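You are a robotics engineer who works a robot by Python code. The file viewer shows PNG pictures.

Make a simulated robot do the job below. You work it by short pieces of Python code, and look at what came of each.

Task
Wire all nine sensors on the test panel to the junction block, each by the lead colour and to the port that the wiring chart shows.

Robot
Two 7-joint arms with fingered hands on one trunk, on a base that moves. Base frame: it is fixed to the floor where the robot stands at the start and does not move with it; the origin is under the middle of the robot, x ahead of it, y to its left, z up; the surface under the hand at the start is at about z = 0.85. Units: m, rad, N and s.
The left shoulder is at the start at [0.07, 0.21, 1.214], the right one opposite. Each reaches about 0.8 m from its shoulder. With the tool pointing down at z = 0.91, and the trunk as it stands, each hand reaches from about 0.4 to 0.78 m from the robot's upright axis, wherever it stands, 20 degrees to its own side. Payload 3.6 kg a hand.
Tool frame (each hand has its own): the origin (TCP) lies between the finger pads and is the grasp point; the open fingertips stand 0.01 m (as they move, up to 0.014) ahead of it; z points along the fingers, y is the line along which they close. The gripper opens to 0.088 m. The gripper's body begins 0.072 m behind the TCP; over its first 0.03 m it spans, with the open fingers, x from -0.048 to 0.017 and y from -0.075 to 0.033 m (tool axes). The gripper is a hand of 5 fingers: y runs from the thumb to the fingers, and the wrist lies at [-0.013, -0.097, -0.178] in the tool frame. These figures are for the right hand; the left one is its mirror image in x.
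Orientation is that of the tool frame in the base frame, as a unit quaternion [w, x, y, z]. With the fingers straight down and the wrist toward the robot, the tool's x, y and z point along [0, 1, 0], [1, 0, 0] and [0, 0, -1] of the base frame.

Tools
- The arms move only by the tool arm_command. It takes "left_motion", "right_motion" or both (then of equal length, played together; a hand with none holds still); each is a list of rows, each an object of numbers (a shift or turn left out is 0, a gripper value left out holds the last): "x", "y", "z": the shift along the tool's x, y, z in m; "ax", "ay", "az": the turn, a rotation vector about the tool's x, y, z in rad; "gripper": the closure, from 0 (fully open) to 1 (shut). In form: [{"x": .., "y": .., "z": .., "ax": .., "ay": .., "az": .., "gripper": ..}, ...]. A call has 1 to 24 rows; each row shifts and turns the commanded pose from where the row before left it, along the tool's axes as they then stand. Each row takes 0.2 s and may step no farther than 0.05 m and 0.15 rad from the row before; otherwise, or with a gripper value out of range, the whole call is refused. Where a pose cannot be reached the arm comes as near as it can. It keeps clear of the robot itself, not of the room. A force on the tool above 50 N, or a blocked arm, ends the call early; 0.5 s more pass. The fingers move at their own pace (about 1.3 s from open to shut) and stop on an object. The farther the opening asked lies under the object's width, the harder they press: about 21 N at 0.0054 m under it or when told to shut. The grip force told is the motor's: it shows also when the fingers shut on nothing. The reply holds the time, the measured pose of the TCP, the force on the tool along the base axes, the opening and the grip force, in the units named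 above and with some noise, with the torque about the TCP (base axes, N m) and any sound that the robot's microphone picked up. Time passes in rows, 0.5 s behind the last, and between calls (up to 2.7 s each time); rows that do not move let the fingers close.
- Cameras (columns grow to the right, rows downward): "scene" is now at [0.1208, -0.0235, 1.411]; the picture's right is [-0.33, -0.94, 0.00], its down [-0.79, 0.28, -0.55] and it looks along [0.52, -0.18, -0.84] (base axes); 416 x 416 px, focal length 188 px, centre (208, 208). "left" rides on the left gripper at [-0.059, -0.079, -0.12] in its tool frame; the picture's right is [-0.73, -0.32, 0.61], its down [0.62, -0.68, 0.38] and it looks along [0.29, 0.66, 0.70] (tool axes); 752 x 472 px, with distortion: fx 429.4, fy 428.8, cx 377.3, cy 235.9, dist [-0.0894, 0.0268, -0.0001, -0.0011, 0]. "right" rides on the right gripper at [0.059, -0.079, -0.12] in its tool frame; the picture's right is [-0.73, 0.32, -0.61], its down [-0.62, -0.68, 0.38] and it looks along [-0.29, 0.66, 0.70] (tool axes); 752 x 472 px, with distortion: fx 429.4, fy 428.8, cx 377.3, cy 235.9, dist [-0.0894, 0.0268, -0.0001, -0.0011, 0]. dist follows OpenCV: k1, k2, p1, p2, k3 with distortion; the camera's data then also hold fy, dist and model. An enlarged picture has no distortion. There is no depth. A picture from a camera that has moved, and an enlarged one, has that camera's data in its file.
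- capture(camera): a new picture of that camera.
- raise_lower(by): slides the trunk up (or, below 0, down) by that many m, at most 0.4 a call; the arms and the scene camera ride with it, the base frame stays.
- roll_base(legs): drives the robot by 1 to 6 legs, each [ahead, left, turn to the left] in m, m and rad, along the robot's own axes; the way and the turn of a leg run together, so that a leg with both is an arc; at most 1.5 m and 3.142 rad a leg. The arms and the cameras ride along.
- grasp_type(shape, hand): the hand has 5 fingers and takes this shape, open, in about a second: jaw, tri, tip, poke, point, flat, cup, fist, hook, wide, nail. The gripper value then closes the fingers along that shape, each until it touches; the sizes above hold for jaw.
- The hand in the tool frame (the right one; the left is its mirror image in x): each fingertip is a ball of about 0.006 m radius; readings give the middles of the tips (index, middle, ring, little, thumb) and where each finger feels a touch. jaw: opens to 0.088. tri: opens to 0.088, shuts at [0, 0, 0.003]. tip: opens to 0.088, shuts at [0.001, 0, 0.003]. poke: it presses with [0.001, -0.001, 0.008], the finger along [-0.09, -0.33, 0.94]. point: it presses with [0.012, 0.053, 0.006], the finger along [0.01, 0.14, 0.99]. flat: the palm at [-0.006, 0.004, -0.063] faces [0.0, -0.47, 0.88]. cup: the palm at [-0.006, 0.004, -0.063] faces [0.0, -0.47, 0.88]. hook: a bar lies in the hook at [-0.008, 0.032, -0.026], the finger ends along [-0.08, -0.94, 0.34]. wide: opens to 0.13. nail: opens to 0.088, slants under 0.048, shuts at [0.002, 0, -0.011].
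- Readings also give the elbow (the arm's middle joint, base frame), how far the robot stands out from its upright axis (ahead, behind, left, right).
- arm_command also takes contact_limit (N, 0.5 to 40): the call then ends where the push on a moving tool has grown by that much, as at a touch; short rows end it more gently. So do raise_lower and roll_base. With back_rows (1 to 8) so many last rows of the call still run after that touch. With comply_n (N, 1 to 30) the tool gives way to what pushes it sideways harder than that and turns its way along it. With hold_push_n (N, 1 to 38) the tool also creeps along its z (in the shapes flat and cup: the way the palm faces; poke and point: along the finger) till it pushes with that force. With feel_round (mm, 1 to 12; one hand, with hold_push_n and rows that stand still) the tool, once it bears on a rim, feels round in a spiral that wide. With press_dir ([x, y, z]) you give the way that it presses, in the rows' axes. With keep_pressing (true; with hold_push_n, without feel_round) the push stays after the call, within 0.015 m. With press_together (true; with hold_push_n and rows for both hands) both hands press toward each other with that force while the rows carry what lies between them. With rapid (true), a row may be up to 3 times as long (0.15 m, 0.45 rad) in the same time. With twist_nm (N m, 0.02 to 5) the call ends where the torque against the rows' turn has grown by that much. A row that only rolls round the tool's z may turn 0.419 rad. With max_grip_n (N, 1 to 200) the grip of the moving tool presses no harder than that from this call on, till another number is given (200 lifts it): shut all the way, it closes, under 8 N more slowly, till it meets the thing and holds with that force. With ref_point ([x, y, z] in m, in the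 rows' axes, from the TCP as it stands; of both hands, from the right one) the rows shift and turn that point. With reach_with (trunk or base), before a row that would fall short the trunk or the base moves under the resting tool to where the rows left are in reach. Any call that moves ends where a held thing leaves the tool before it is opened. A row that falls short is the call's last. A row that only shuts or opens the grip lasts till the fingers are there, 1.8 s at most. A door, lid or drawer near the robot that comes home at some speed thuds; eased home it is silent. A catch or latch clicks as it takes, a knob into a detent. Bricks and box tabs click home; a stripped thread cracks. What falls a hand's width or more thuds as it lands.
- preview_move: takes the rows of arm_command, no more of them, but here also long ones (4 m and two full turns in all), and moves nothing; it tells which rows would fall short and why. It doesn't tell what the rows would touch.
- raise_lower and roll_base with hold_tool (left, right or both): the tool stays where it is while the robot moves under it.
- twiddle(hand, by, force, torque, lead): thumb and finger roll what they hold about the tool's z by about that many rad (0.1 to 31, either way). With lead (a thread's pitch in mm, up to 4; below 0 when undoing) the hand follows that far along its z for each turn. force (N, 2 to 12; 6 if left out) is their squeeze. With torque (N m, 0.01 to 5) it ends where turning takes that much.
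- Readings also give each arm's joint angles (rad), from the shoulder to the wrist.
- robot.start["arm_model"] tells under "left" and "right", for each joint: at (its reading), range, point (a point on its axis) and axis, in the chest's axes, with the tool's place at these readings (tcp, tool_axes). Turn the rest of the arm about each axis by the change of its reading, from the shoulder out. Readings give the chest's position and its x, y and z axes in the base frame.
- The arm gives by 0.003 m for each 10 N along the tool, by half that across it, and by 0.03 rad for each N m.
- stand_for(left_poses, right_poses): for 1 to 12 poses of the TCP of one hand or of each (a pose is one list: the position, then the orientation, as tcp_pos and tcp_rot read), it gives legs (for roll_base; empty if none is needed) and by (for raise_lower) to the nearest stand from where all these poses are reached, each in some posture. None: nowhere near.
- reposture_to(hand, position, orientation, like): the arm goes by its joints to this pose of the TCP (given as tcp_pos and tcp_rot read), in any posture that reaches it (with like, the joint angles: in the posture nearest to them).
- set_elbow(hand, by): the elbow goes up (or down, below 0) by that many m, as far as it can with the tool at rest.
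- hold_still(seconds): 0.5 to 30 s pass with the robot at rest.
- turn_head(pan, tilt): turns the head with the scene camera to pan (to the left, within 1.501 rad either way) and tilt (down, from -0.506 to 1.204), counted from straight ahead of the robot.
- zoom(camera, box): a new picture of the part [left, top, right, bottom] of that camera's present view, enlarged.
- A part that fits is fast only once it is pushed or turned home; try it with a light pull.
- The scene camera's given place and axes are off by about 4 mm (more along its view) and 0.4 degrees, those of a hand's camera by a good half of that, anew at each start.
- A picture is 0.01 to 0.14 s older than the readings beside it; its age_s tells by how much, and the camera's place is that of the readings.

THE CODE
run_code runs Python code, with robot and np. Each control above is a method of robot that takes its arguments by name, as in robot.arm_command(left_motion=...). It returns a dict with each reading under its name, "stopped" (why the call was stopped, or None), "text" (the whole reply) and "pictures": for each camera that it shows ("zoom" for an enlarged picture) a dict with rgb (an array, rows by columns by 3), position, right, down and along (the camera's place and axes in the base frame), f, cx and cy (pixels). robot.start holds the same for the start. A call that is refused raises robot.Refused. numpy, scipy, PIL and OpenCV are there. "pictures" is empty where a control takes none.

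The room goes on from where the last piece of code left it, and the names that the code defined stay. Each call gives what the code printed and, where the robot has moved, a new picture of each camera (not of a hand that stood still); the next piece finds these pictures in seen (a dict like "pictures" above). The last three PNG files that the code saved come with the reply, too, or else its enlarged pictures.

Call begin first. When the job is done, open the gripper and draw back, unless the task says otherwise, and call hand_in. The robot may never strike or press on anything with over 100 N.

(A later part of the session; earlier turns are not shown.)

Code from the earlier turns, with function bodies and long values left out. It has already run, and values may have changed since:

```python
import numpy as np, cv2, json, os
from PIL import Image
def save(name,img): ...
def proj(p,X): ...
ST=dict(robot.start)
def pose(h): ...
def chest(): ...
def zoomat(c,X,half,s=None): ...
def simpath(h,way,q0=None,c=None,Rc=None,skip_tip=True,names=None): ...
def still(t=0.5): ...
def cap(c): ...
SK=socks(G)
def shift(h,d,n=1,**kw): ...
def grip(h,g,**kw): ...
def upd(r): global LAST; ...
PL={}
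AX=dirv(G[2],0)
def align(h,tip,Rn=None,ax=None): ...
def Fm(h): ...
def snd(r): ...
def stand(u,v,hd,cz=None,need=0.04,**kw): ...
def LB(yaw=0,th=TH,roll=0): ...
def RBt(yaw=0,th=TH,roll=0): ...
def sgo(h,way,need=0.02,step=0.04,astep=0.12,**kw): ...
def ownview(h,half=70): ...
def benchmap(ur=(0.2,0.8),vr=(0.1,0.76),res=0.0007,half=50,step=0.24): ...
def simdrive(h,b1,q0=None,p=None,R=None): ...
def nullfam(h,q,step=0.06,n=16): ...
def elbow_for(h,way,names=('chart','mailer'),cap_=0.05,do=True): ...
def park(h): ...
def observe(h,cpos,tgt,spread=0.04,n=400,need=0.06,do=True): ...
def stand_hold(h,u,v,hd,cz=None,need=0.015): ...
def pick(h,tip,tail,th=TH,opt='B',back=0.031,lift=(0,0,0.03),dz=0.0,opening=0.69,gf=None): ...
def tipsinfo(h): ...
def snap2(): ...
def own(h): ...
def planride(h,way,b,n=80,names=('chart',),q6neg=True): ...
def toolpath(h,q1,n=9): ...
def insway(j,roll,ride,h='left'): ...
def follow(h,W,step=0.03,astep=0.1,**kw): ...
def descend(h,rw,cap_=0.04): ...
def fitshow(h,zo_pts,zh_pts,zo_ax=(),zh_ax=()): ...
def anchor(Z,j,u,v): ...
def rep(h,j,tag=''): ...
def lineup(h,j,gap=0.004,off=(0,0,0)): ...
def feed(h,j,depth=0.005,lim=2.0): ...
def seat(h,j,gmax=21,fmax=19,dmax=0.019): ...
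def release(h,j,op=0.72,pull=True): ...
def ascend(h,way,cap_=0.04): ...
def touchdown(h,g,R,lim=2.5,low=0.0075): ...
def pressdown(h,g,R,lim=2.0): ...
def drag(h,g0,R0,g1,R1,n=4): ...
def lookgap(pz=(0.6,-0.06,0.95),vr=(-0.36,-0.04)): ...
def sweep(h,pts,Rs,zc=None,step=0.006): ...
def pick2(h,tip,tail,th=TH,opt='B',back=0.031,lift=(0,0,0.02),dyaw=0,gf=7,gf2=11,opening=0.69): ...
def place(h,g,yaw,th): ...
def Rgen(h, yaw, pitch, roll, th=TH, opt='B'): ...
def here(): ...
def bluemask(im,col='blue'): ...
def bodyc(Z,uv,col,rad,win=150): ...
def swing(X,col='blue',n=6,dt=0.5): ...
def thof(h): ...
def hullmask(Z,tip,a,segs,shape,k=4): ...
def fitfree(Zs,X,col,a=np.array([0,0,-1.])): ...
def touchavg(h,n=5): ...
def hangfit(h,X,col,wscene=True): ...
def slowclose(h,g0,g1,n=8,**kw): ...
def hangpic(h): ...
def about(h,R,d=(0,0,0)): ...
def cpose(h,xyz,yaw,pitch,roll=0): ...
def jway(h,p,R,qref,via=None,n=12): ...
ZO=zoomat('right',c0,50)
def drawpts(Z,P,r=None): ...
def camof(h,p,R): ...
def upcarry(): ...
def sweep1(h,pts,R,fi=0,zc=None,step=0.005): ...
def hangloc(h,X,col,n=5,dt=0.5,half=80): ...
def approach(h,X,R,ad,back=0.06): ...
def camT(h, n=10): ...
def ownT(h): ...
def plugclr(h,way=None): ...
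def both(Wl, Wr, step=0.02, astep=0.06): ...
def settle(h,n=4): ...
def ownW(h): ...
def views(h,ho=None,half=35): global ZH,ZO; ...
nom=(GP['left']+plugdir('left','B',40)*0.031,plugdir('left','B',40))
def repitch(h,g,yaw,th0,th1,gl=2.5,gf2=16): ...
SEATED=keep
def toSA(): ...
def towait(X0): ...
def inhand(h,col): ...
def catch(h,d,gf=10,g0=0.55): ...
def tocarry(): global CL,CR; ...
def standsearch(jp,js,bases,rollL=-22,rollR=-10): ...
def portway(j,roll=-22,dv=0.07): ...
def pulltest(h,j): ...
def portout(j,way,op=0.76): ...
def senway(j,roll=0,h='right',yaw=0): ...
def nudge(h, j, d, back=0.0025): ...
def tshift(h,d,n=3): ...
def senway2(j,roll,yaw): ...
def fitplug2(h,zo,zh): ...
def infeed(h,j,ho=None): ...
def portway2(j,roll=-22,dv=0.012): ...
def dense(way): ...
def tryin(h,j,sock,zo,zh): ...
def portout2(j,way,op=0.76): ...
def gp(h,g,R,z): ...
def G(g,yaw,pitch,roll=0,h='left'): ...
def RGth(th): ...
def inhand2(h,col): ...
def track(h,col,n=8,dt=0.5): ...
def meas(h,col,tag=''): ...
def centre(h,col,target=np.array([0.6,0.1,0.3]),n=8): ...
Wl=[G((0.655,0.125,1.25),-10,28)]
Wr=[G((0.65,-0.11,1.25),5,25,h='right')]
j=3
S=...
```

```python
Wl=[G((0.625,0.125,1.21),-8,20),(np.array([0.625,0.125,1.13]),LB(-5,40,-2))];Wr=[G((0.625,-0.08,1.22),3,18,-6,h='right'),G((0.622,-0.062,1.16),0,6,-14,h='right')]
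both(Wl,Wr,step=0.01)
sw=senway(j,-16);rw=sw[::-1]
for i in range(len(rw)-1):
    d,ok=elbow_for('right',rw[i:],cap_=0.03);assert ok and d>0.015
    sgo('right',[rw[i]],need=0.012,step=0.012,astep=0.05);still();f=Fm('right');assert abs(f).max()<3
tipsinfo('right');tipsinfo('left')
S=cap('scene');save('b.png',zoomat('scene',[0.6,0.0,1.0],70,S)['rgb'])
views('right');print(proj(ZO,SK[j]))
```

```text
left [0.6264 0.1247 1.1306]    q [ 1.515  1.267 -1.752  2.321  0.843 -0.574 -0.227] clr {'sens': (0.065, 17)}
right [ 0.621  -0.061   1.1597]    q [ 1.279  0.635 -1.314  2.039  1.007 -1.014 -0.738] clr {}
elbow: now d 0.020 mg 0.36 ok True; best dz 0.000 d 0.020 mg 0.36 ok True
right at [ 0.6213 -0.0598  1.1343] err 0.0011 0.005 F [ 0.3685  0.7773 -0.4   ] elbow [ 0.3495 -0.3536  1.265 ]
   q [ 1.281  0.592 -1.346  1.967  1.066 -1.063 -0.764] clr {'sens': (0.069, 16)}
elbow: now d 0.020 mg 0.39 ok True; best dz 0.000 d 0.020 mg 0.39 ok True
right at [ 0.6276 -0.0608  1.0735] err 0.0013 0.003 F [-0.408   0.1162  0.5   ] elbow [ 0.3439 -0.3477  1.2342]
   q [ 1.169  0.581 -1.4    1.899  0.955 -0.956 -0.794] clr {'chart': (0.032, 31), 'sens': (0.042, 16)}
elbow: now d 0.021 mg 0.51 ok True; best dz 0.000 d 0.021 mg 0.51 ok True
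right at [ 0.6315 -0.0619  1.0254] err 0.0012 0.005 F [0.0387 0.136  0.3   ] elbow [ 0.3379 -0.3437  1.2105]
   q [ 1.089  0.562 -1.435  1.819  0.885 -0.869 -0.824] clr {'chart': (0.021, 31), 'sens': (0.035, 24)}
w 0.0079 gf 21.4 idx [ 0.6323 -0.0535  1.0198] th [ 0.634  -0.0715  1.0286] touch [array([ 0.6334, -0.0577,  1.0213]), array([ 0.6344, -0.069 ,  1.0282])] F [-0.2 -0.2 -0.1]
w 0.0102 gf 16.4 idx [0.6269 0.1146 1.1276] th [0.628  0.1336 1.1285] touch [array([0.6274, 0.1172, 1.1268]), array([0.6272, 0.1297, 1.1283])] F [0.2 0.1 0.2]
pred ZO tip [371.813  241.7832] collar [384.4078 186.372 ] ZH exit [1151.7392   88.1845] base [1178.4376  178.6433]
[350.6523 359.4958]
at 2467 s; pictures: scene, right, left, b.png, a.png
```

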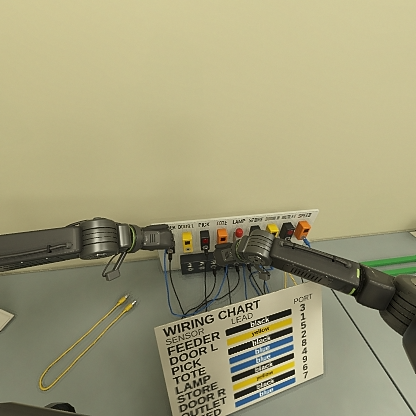

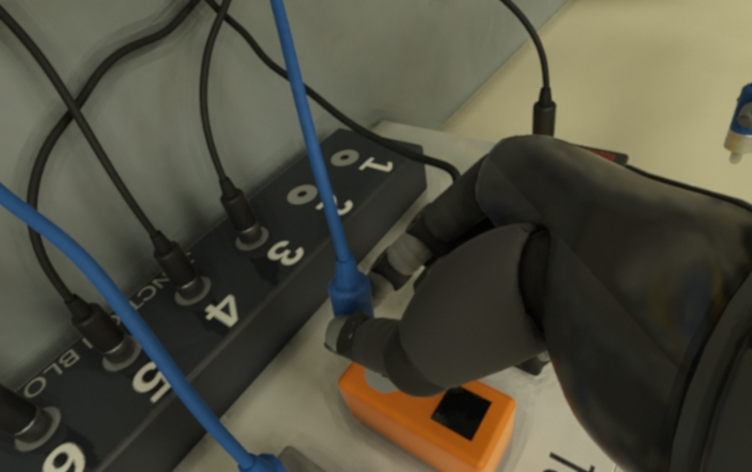

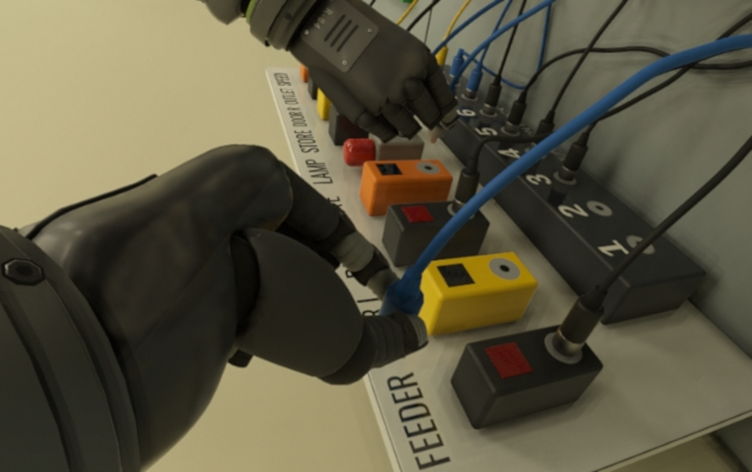

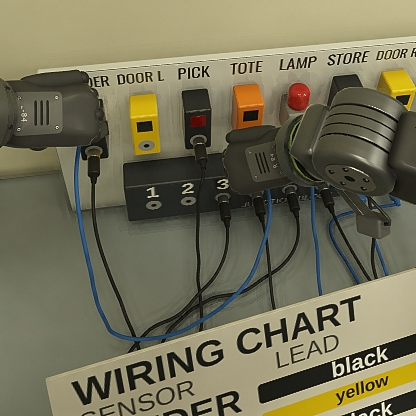

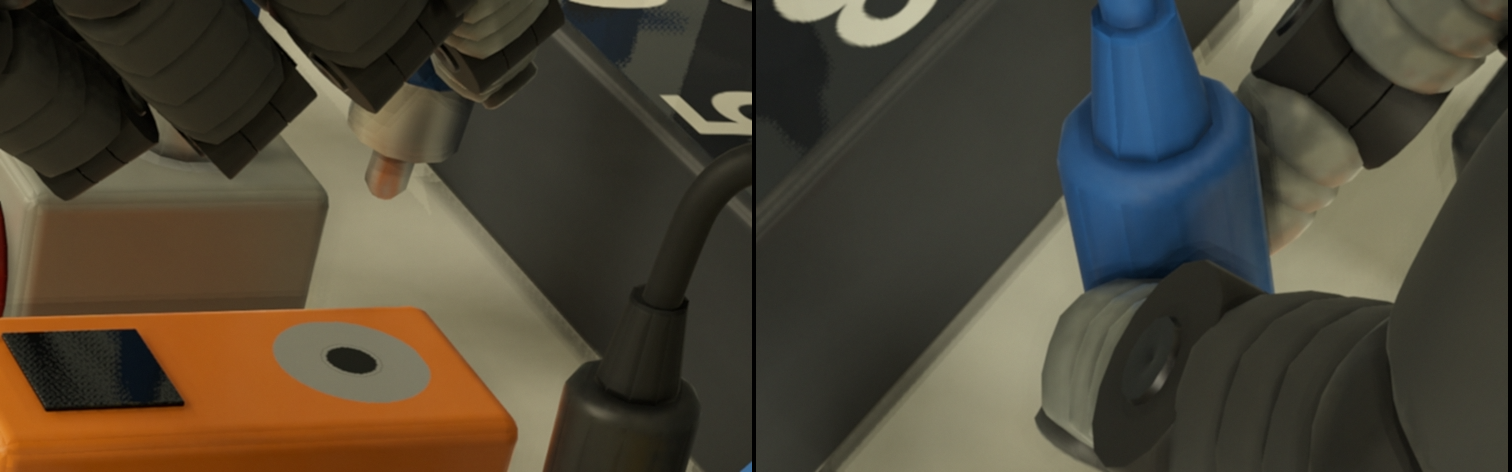

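```python
anchor(ZO,j,351,360);fitplug2('right',[(386,180,0.0025),(405,134,0.010)],[(1133,15,0.051),(1152,117,0.041)])
print(LAST.get('right_touch'),ST['right_fingertips'])
pA,RA=align('right',SK[j]-AX*0.004,pose('right')[1]);print(simpath('right',[(pA,RA),(pA+AX*0.014,RA)],skip_tip=False),plugclr('right',[(pA+AX*0.014,RA)]))
```

```text
anchor px [0.3477 0.5042] mm [0.0446 0.0647]
tip [ 0.6576 -0.0667  1.0219] yaw -5.8 pitch 1.1 grip 0.0283 arm offset mm [-1.7 -0.3 -1. ] cost 4.5
theta_eff 40.5, side -5.7
[[0.0017, 0.0063, 0.0028], None, None, None, [0.0029, -0.0071, 0.003]] [[0.0013, 0.0097, 0.003], [-0.0068, -0.0019, -0.0507], [-0.0209, -0.0024, -0.055], [-0.0307, -0.0048, -0.0595], [0.003, -0.0097, 0.0018]]
{'err': np.float64(0.0001), 'mg': 0.57, 'cl': {'chart': 0.029, 'panel': 0.05, 'sens': 0.008}, 'q': array([ 1.1524,  0.4981, -1.4505,  1.642 ,  1.1188, -0.8137, -1.0786]), 'mincl': 0.008} {4: (0.029, 3), 2: (0.013, 2)}
at 2467 s; pictures: a.png
```

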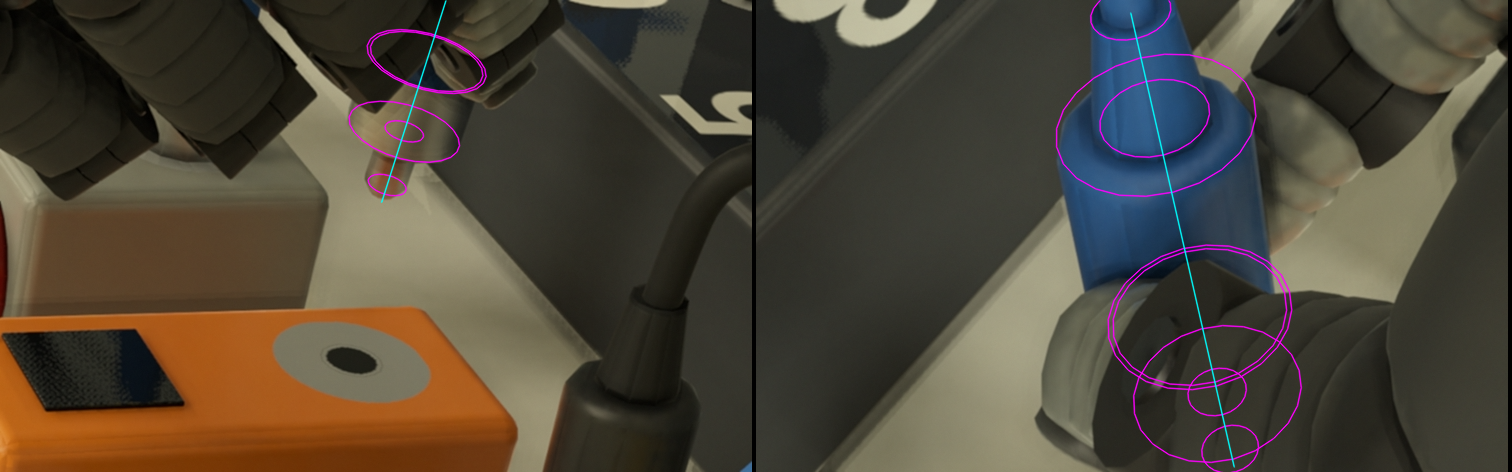

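```python
pA,RA=align('right',SK[j]-AX*0.008,pose('right')[1]);sgo('right',[(pA,RA)],need=0.008,step=0.005,astep=0.03)
views('right');print(proj(ZO,SK[j]))
```

```text
right at [ 0.6427 -0.0586  1.0309] err 0.0027 0.007 F [-0.5251  0.7378 -0.5   ] elbow [ 0.3475 -0.3384  1.2214]
   q [ 1.133  0.543 -1.447  1.744  1.058 -0.829 -1.012] clr {'chart': (0.037, 12), 'panel': (0.068, 24), 'sens': (0.026, 17)}
pred ZO tip [372.0821 241.684 ] collar [385.6754 186.3872] ZH exit [1110.8489   -5.8833] base [1135.6334  100.0089]
[354.2464 318.2266]
at 2470 s; pictures: scene, right, a.png
```

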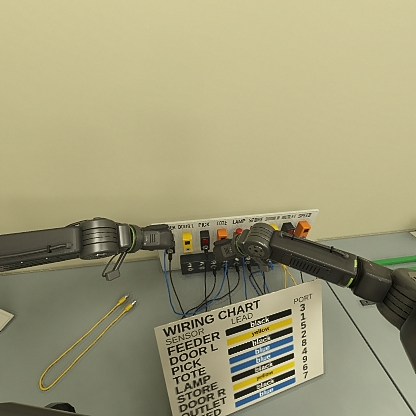

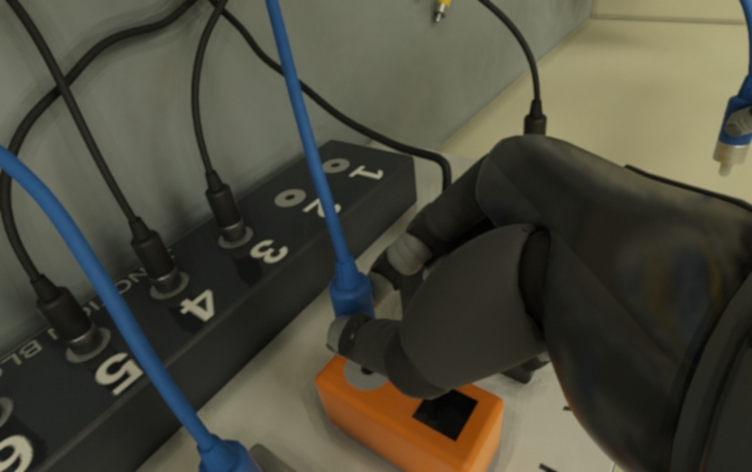

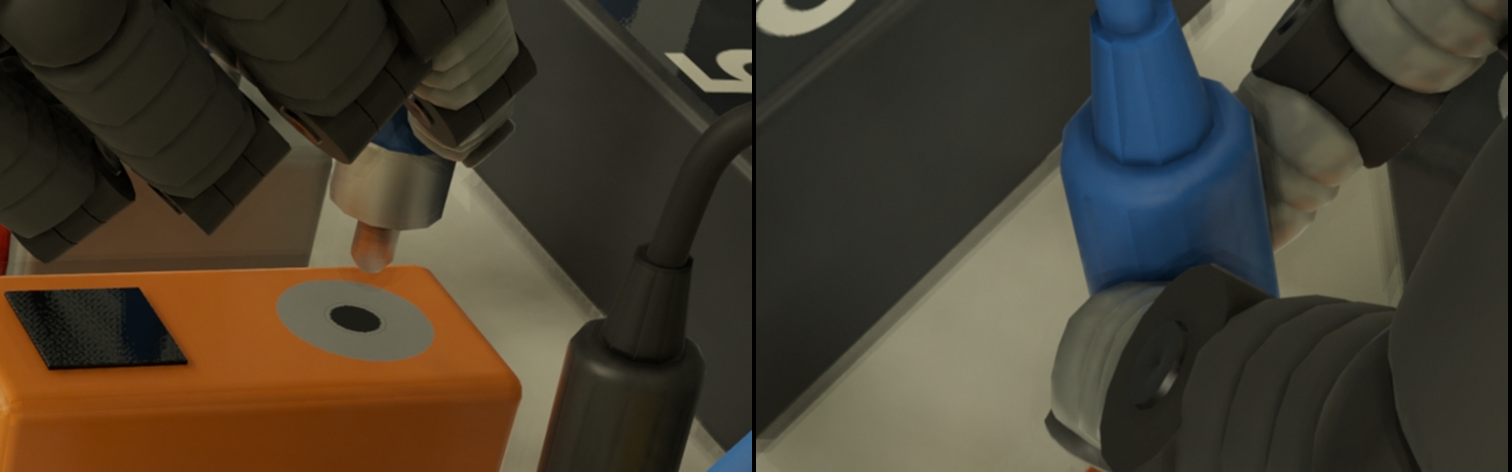

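```python
tryin('right',j,(355,319),[(372,252,0.0025),(386,199,0.010),(402,143,0.0195)],[(1133,18,0.051),(1154,120,0.041)])
```

```text
anchor px [0.7536 0.7734] mm [0.0964 0.099 ]
tip [ 0.6701 -0.0604  1.0242] yaw -0.9 pitch 0.4 grip 0.0292 arm offset mm [-0.5 -0.3 -0.9] cost 7.0
theta_eff 40.6, side -6.6
{'chart': 0.036, 'panel': 0.05, 'sens': 0.009} {4: (0.029, 3), 2: (0.014, 2)}
lined tip-sock [-4.   0.4 -0.2] yaw -0.1 pit -0.1 F [-0.3 -0.1 -0.2] w 0.0088 gf 21.0
fed tip-sock [ 3.3  0.9 -1.8] yaw -0.1 pit -0.1 F [-2.3  0.9  0.2] w 0.0088 gf 21.2
at 2478 s; pictures: scene, right, b.png, a.png
```

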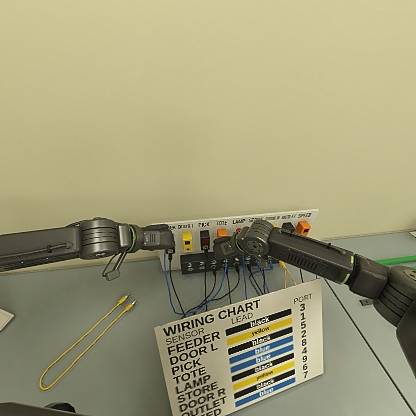

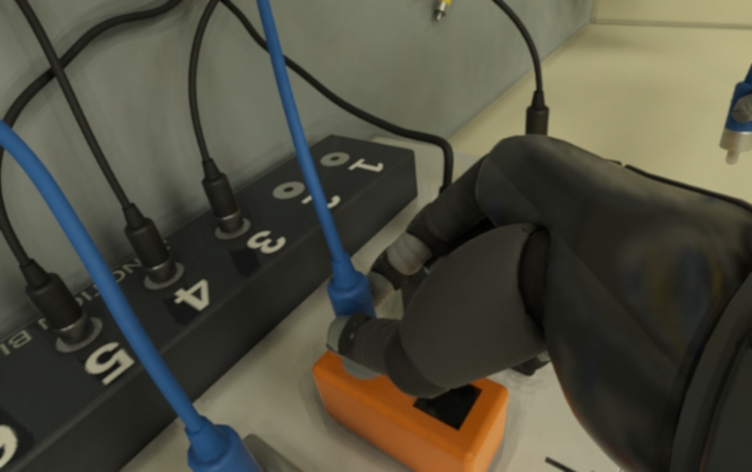

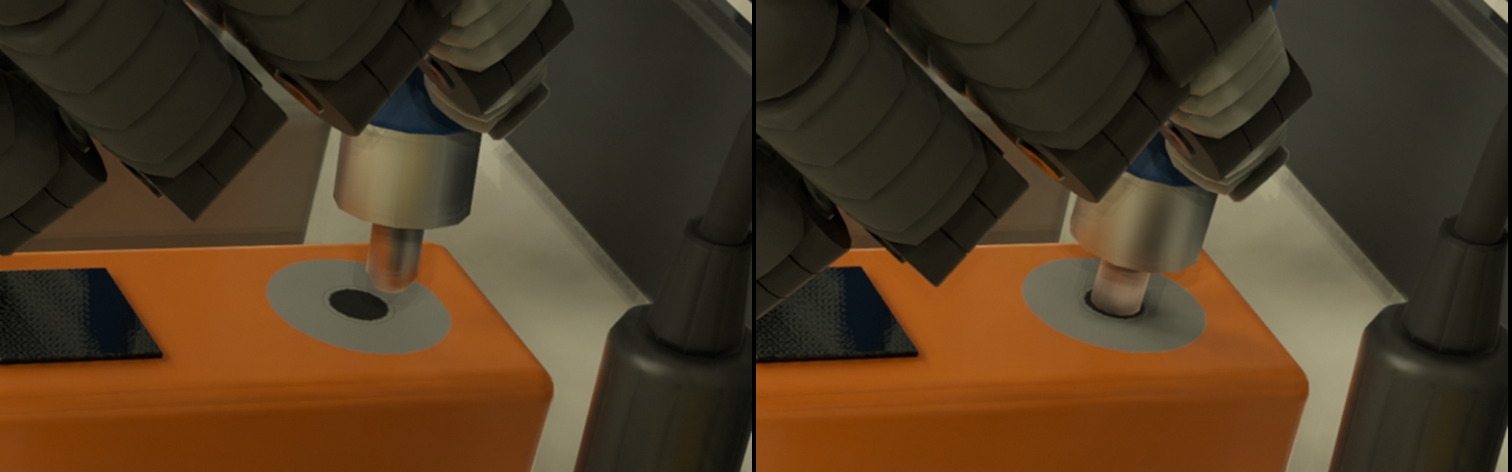

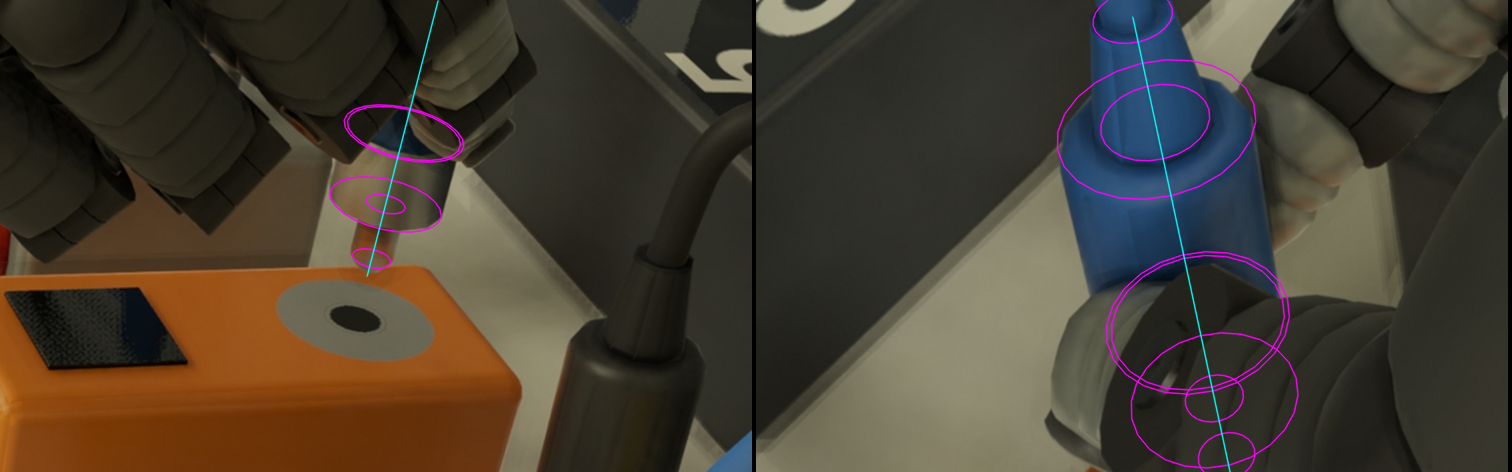

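```python
ok=seat('right',j);print(ok,LAST.get('right_touch'))
save('a.png',zoomat('left',SK[j]-AX*0.008,35)['rgb'])
```

```text
[] tip-sock [ 3.8  0.4 -2.1] yaw -0.1 pit -0.1 F [-4.1 -0.3  1. ] w 0.0087 gf 21.1
[] tip-sock [ 3.7  0.5 -1.3] yaw -0.2 pit -0.1 F [-5.6 -1.2  0.9] w 0.0087 gf 20.3
[] tip-sock [ 6.5  0.6 -1. ] yaw -0.2 pit -0.2 F [-7.5 -0.7  0.9] w 0.0087 gf 20.8
[] tip-sock [ 5.9  0.3 -2.2] yaw -0.1 pit -0.3 F [-8.3 -1.1  0.5] w 0.0087 gf 21.1
[] tip-sock [ 7.9  0.4 -0.6] yaw -0.2 pit -0.3 F [-11.9  -1.3   0.7] w 0.0088 gf 21.0
['heard: snap'] tip-sock [ 9.4 -1.8 -1. ] yaw -0.3 pit -0.3 F [-9.3 -1.7  0.8] w 0.0087 gf 20.4
True [[0.0017, 0.0066, 0.003], None, None, None, [-0.0001, -0.0067, 0.0016]]
at 2485 s; pictures: scene, right, a.png
```

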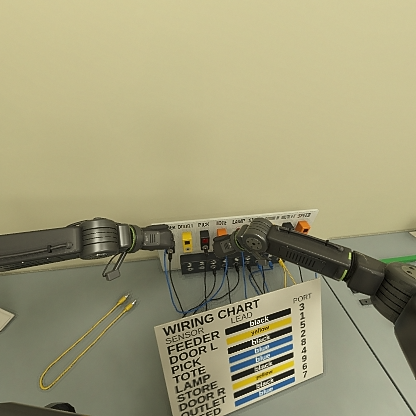

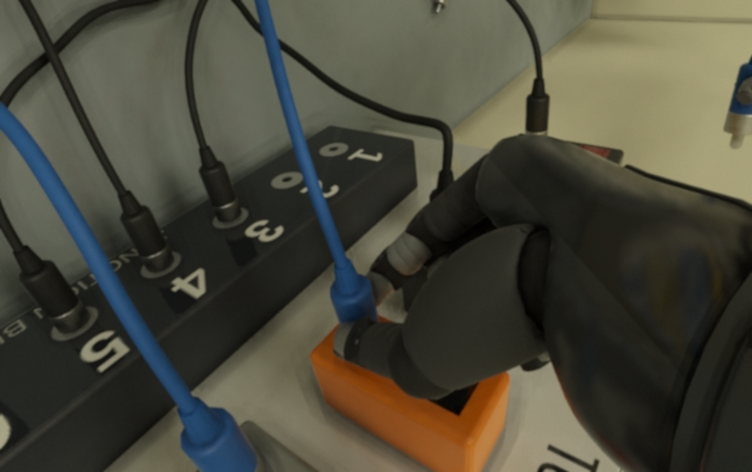

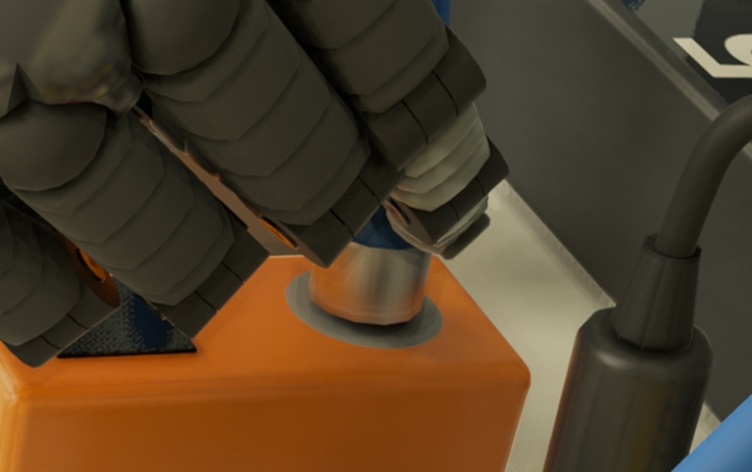

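```python
pulltest('right',j);SEATED[j]='blue'
print(snd(grip('right',0.75)));shift('right',[-0.008,0.005,0.024],n=4);shift('right',[-0.012,0.0,0.03],n=3);still();tipsinfo('right')
save('b.png',zoomat('left',SK[j]-AX*0.015,50)['rgb'])
w=[G((0.62,-0.06,1.15),0,5,-10,h='right'),G((0.62,-0.125,1.16),0,6,0,h='right')];print(simpath('right',w));sgo('right',w,step=0.025)
j=10;s=SK[j];R=LB(0,40,-22)
way=[(s-[0.021,0,-0.002],R),(s-[0.043,0,-0.002],R),(np.array([0.618,s[1]+0.012,0.925]),R),(np.array([0.610,s[1]+0.03,0.96]),R),(np.array([0.608,s[1]+0.035,1.02]),LB(0,40,-15)),(np.array([0.61,s[1]+0.04,1.09]),LB(0,40,-8))]
print(plugclr('left',dense(way)),simpath('left',way[::-1]));print(proj(cap('right'),s))
```

```text
pull tip-sock [ 8.2 -1.8 -1.1] yaw -0.3 pit 0.1 F [ 3.2 -1.6  0.4] w 0.008 gf 20.9
HOLDS
[]
w 0.0240 gf 0.0 idx [ 0.6338 -0.0383  1.0757] th [ 0.6366 -0.0716  1.0859] touch [None, None] F [ 0.1  0.1 -0.2]
{'err': np.float64(0.0001), 'mg': 0.48, 'cl': {'chart': 0.054}, 'q': array([ 1.2006,  0.8928, -1.2534,  2.0003,  1.3806, -0.7032, -1.055 ]), 'mincl': 0.054}
right at [ 0.6186 -0.0611  1.1516] err 0.0025 0.003 F [ 1.0098  0.4476 -0.5   ] elbow [ 0.3364 -0.3673  1.2648]
right at [ 0.6185 -0.1224  1.1624] err 0.0018 0.002 F [-0.3495 -0.1945 -0.3   ] elbow [ 0.2773 -0.4069  1.2644]
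   q [ 1.187  0.888 -1.237  2.014  1.354 -0.716 -1.035] clr {'chart': (0.068, 31)}
{2: (0.028, 2), 11: (0.019, 0), 0: (0.021, 14)} {'err': np.float64(0.0002), 'mg': 0.19, 'cl': {'bench': 0.055, 'chart': 0.044, 'panel': 0.057, 'sens': 0.039, 'block': 0.014}, 'q': array([ 0.5078,  0.68  , -1.19  ,  1.5814, -0.6273, -0.1366,  0.7525]), 'mincl': 0.014}
[142.9032 146.0995]
at 2496 s; pictures: scene, right, b.png
```

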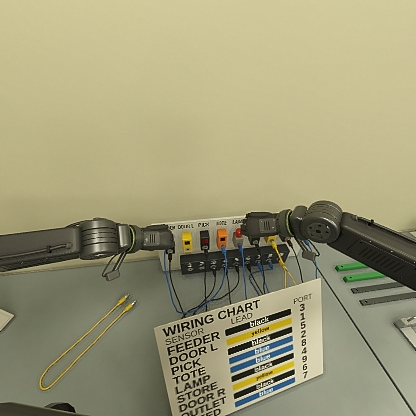

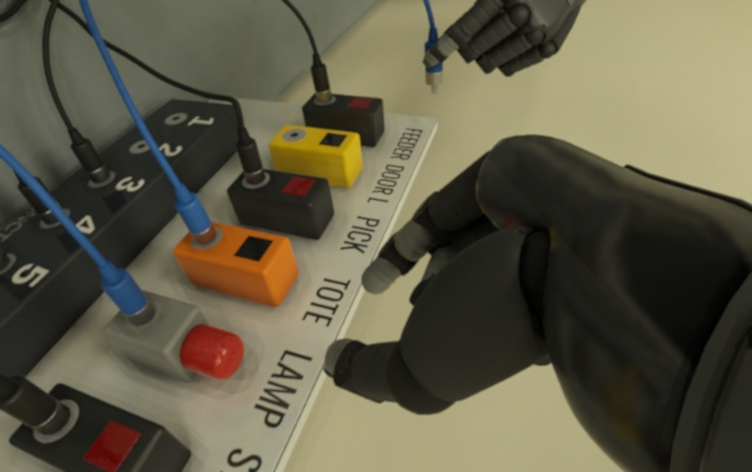

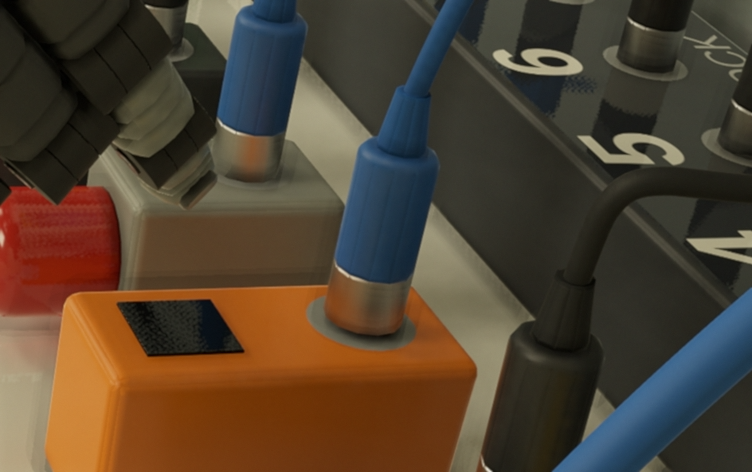

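```python
rw=[(np.array([0.612,0.07,1.125]),LB(-3,40,-4))]+way[::-1]
for i in range(len(rw)-1):
    d,ok=elbow_for('left',rw[i:],cap_=0.04);assert ok and d>0.015
    sgo('left',[rw[i]],need=0.012,step=0.012,astep=0.05);still();f=Fm('left');print('F',np.round(f,1));assert abs(f).max()<3
tipsinfo('left')
w=[G((0.62,-0.095,1.16),0,6,0,h='right')];print(simpath('right',w));sgo('right',w,step=0.02)
S=cap('scene');save('b.png',zoomat('scene',[0.6,0.0,1.0],70,S)['rgb'])
views('left');print(proj(ZO,SK[j]))
```

```text
elbow: now d 0.044 mg 0.19 ok True; best dz 0.000 d 0.044 mg 0.19 ok True
left at [0.6117 0.0704 1.125 ] err 0.0005 0.001 F [-0.0874 -0.0486 -0.3   ] elbow [0.468  0.4702 1.3054]
   q [ 1.398  1.087 -1.662  2.34   0.592 -0.721  0.072] clr {}
F [ 0.3  0.2 -0. ]
elbow: now d 0.044 mg 0.20 ok True; best dz 0.000 d 0.044 mg 0.20 ok True
left at [0.6093 0.0563 1.0908] err 0.0017 0.004 F [0.6603 0.2531 0.3   ] elbow [0.4746 0.4608 1.2749]
   q [ 1.243  1.031 -1.648  2.302  0.314 -0.714  0.272] clr {'chart': (0.048, 31), 'sens': (0.061, 17)}
F [-0.2 -0.3  0. ]
elbow: now d 0.044 mg 0.26 ok True; best dz 0.000 d 0.044 mg 0.26 ok True
left at [0.6094 0.0492 1.0193] err 0.0018 0.007 F [ 0.136  -0.0387  0.    ] elbow [0.4529 0.4556 1.2136]
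   q [ 0.895  0.99  -1.532  2.147 -0.11  -0.536  0.485] clr {'chart': (0.047, 15), 'sens': (0.058, 24)}
F [-0.  -0.1 -0.3]
elbow: now d 0.043 mg 0.48 ok True; best dz 0.000 d 0.043 mg 0.48 ok True
left at [0.6108 0.0438 0.9596] err 0.0016 0.004 F [ 0.7378  0.5251 -0.3   ] elbow [0.4146 0.4485 1.1602]
   q [ 0.562  0.906 -1.309  1.937 -0.522 -0.321  0.74 ] clr {'chart': (0.065, 15), 'sens': (0.056, 24), 'block': (0.056, 17)}
F [-0.   0.2 -0.2]
elbow: now d 0.062 mg 0.67 ok True; best dz 0.000 d 0.062 mg 0.67 ok True
left at [0.6179 0.0279 0.9256] err 0.0011 0.004 F [ 0.2036  0.4567 -0.3   ] elbow [0.4072 0.4212 1.1309]
   q [ 0.483  0.791 -1.243  1.789 -0.611 -0.258  0.75 ] clr {'bench': (0.063, 17), 'sens': (0.053, 24), 'block': (0.048, 16)}
F [ 0.1  0.  -0.1]
elbow: now d 0.072 mg 0.86 ok True; best dz 0.000 d 0.072 mg 0.86 ok True
left at [0.6286 0.0141 0.9068] err 0.0017 0.009 F [ 0.136  -0.0387  0.1   ] elbow [0.4053 0.4022 1.1147]
   q [ 0.457  0.703 -1.192  1.665 -0.663 -0.188  0.752] clr {'bench': (0.044, 17), 'plate': (0.06, 31), 'sens': (0.054, 24), 'block': (0.036, 24)}
F [-0.7 -0.1  0.2]
w 0.0098 gf 16.0 idx [0.6281 0.0031 0.9071] th [0.6318 0.0225 0.9026] touch [array([0.6291, 0.0056, 0.9062]), array([0.6308, 0.0184, 0.904 ])] F [-0.7 -0.1  0.2]
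{'err': np.float64(0.0), 'mg': 0.5, 'cl': {}, 'q': array([ 1.1933,  0.8118, -1.2518,  2.0148,  1.2555, -0.7354, -0.927 ]), 'mincl': 0.068}
right at [ 0.6184 -0.0942  1.1602] err 0.0017 0.003 F [ 0.1459 -0.2621 -0.5   ] elbow [ 0.2946 -0.3977  1.2618]
   q [ 1.199  0.82  -1.265  2.028  1.241 -0.728 -0.909] clr {'chart': (0.067, 31)}
pred ZO tip [384.765  243.0115] collar [351.9976 189.3938] ZH exit [1121.9915  131.3768] base [1093.9556  218.7236]
[449.0755 332.3272]
at 2510 s; pictures: scene, right, left, b.png, a.png
```

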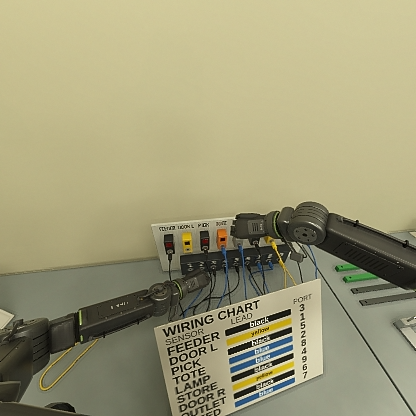

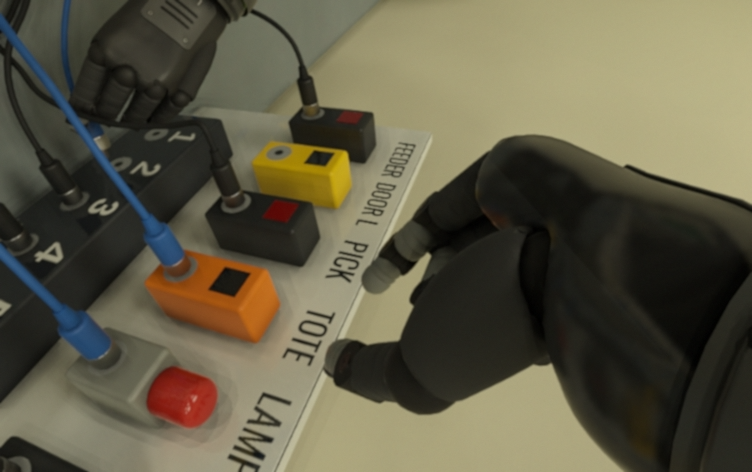

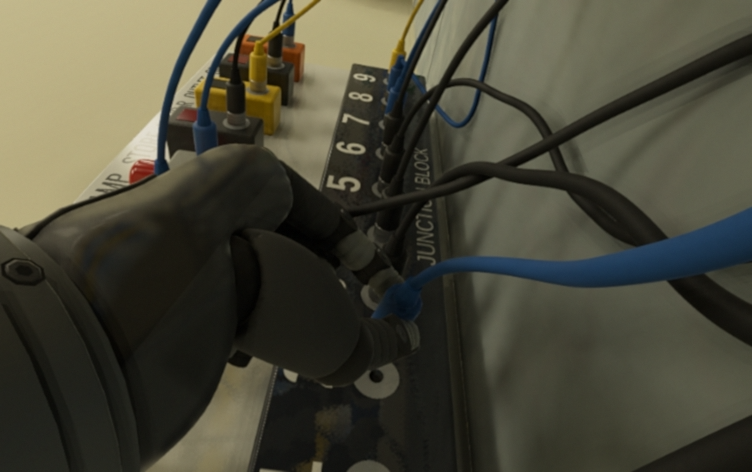

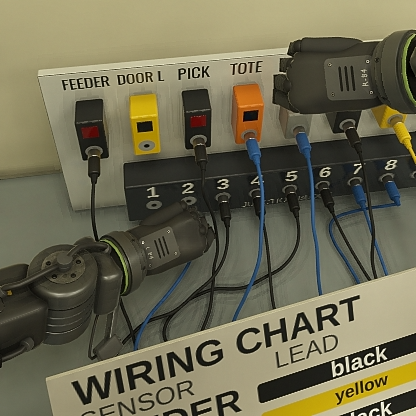

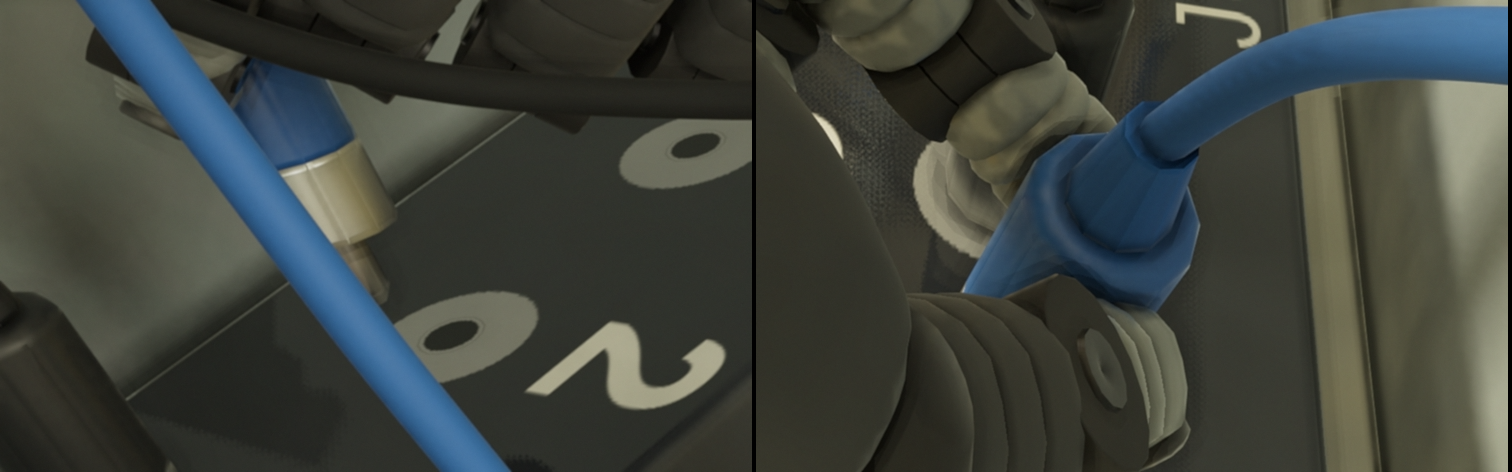

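```python
w=[G((0.62,-0.075,1.165),0,6,0,h='right')];print(simpath('right',w));sgo('right',w,step=0.02)
views('left');print(proj(ZO,SK[j]));tipsinfo('left');print(LAST.get('left_touch'),ST['left_fingertips'])
```

```text
{'err': np.float64(0.0), 'mg': 0.49, 'cl': {}, 'q': array([ 1.2104,  0.7643, -1.2667,  2.0271,  1.1887, -0.7552, -0.8415]), 'mincl': 0.071}
right at [ 0.6179 -0.0731  1.1673] err 0.0010 0.003 F [-0.9224 -0.399  -0.1   ] elbow [ 0.3079 -0.3905  1.2601]
   q [ 1.211  0.766 -1.262  2.042  1.176 -0.766 -0.824] clr {}
pred ZO tip [384.4135 242.7027] collar [347.6509 189.474 ] ZH exit [1121.9915  131.3768] base [1093.9556  218.7236]
[455.1493 331.38  ]
w 0.0098 gf 15.7 idx [0.6281 0.0033 0.9071] th [0.6317 0.0216 0.9035] touch [array([0.6293, 0.0059, 0.9062]), array([0.6301, 0.0193, 0.9046])] F [-0.   0.2 -0.1]
[[-0.0017, 0.0076, 0.0034], None, None, None, [0.0011, -0.0054, 0.0012]] [[-0.0027, 0.0104, 0.0027], [0.0088, -0.002, -0.0489], [0.0213, -0.0033, -0.0551], [0.0307, -0.0048, -0.0592], [0.0022, -0.008, 0.0023]]
at 2513 s; pictures: scene, right, a.png
```

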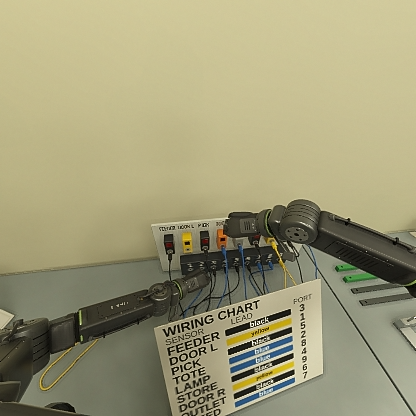

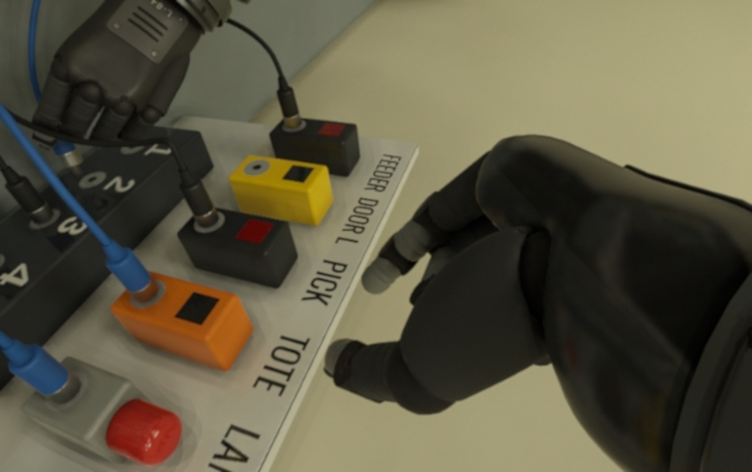

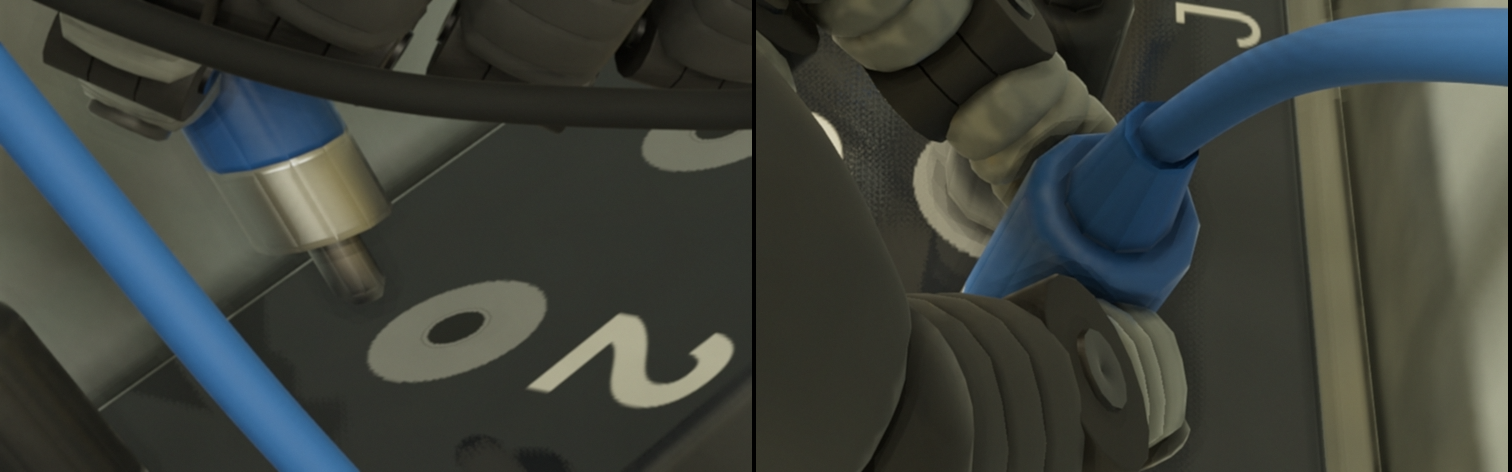

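```python
anchor(ZO,j,456,328);fitplug2('left',[(357,280,0.0025),(321,223,0.010),(280,152,0.0195)],[(1162,133,0.051),(1122,205,0.041)]);save('b.png',np.array(Image.open('a.png')))
pA,RA=align('left',SK[j]-AX*0.008,pose('left')[1]);s=simpath('left',[(pA,RA),(pA+AX*0.018,RA)]);print(s,plugclr('left',[(pA+AX*0.018,RA)]))
sgo('left',[(pA,RA)],need=0.008,step=0.004,astep=0.03)
views('left');print(proj(ZO,SK[j]))
```

```text
anchor px [ 0.8507 -3.38  ] mm [ 0.1279 -0.5083]
tip [0.6626 0.0073 0.9063] yaw -6.6 pitch 4.6 grip 0.0311 arm offset mm [ 1.9 -0.8  0.4] cost 3.6
theta_eff 38.4, side 7.4
{'err': np.float64(0.0001), 'mg': 0.82, 'cl': {'panel': 0.057, 'sens': 0.037, 'block': 0.015}, 'q': array([ 0.5554,  0.6968, -1.2719,  1.6386, -0.5099, -0.293 ,  0.7723]), 'mincl': 0.015} {2: (0.026, 10), 11: (0.022, 0), 0: (0.019, 14)}
left at [0.6305 0.0193 0.9067] err 0.0013 0.008 F [ 0.0973 -0.1748  0.1   ] elbow [0.4141 0.4034 1.1234]
   q [ 0.513  0.716 -1.265  1.703 -0.522 -0.335  0.759] clr {'bench': (0.044, 17), 'plate': (0.067, 31), 'sens': (0.051, 24), 'block': (0.031, 24)}
pred ZO tip [384.5227 242.1962] collar [349.204  190.0278] ZH exit [1148.4836  142.5049] base [1110.3661  214.7974]
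[434.0102 317.8359]
at 2516 s; pictures: scene, left, b.png, a.png
```

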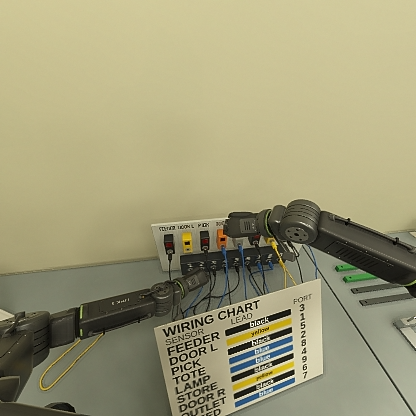

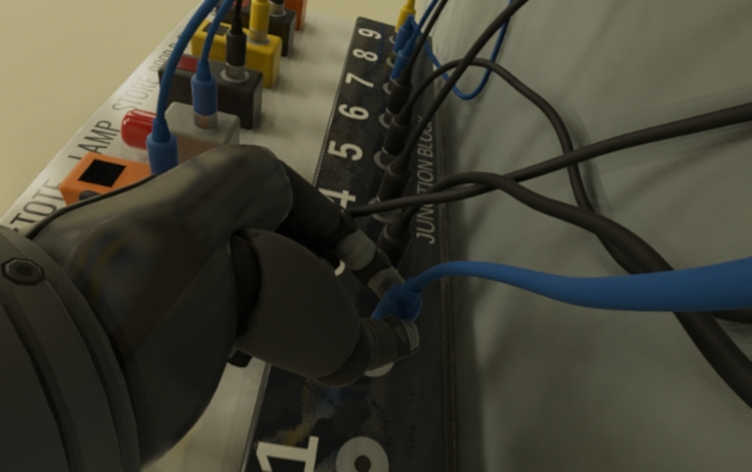

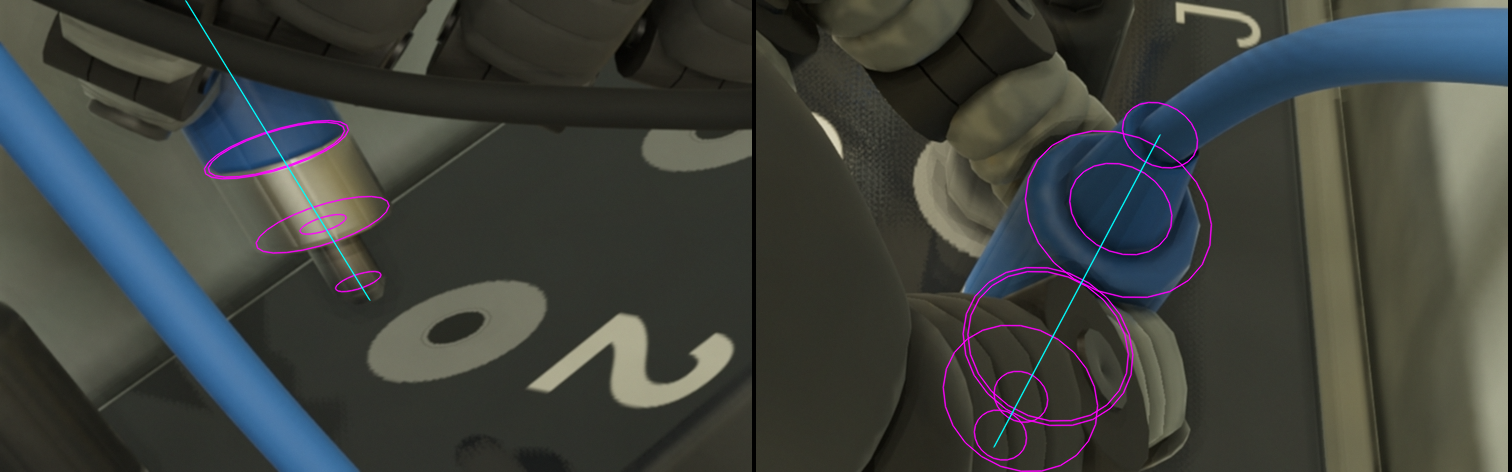

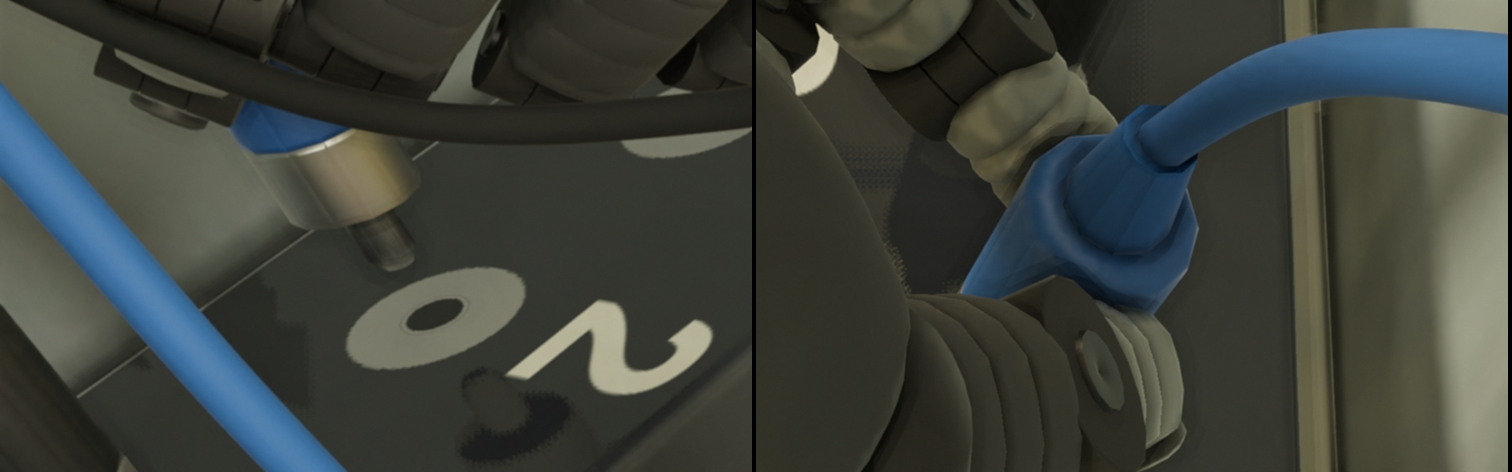

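```python
tryin('left',j,(435,314),[(389,249,0.0025),(354,197,0.010),(314,135,0.0195)],[(1160,137,0.051),(1120,207,0.041)])
```

```text
anchor px [ 0.9898 -3.8359] mm [ 0.1488 -0.5765]
tip [0.6662 0.0154 0.9037] yaw -0.5 pitch -0.4 grip 0.0319 arm offset mm [ 2.5 -0.7  0.7] cost 5.1
theta_eff 38.4, side 7.5
{'panel': 0.057, 'sens': 0.036, 'block': 0.014} {2: (0.026, 10), 11: (0.022, 0), 0: (0.018, 14)}
lined tip-sock [-3.8  0.6 -0.5] yaw 0.2 pit 0.1 F [ 0.  -0.2 -0.2] w 0.0098 gf 15.9
fed tip-sock [4.1 1.3 0.9] yaw 0.2 pit -0.0 F [-2.1  0.3 -0.7] w 0.0099 gf 16.1
at 2523 s; pictures: scene, left, b.png, a.png
```

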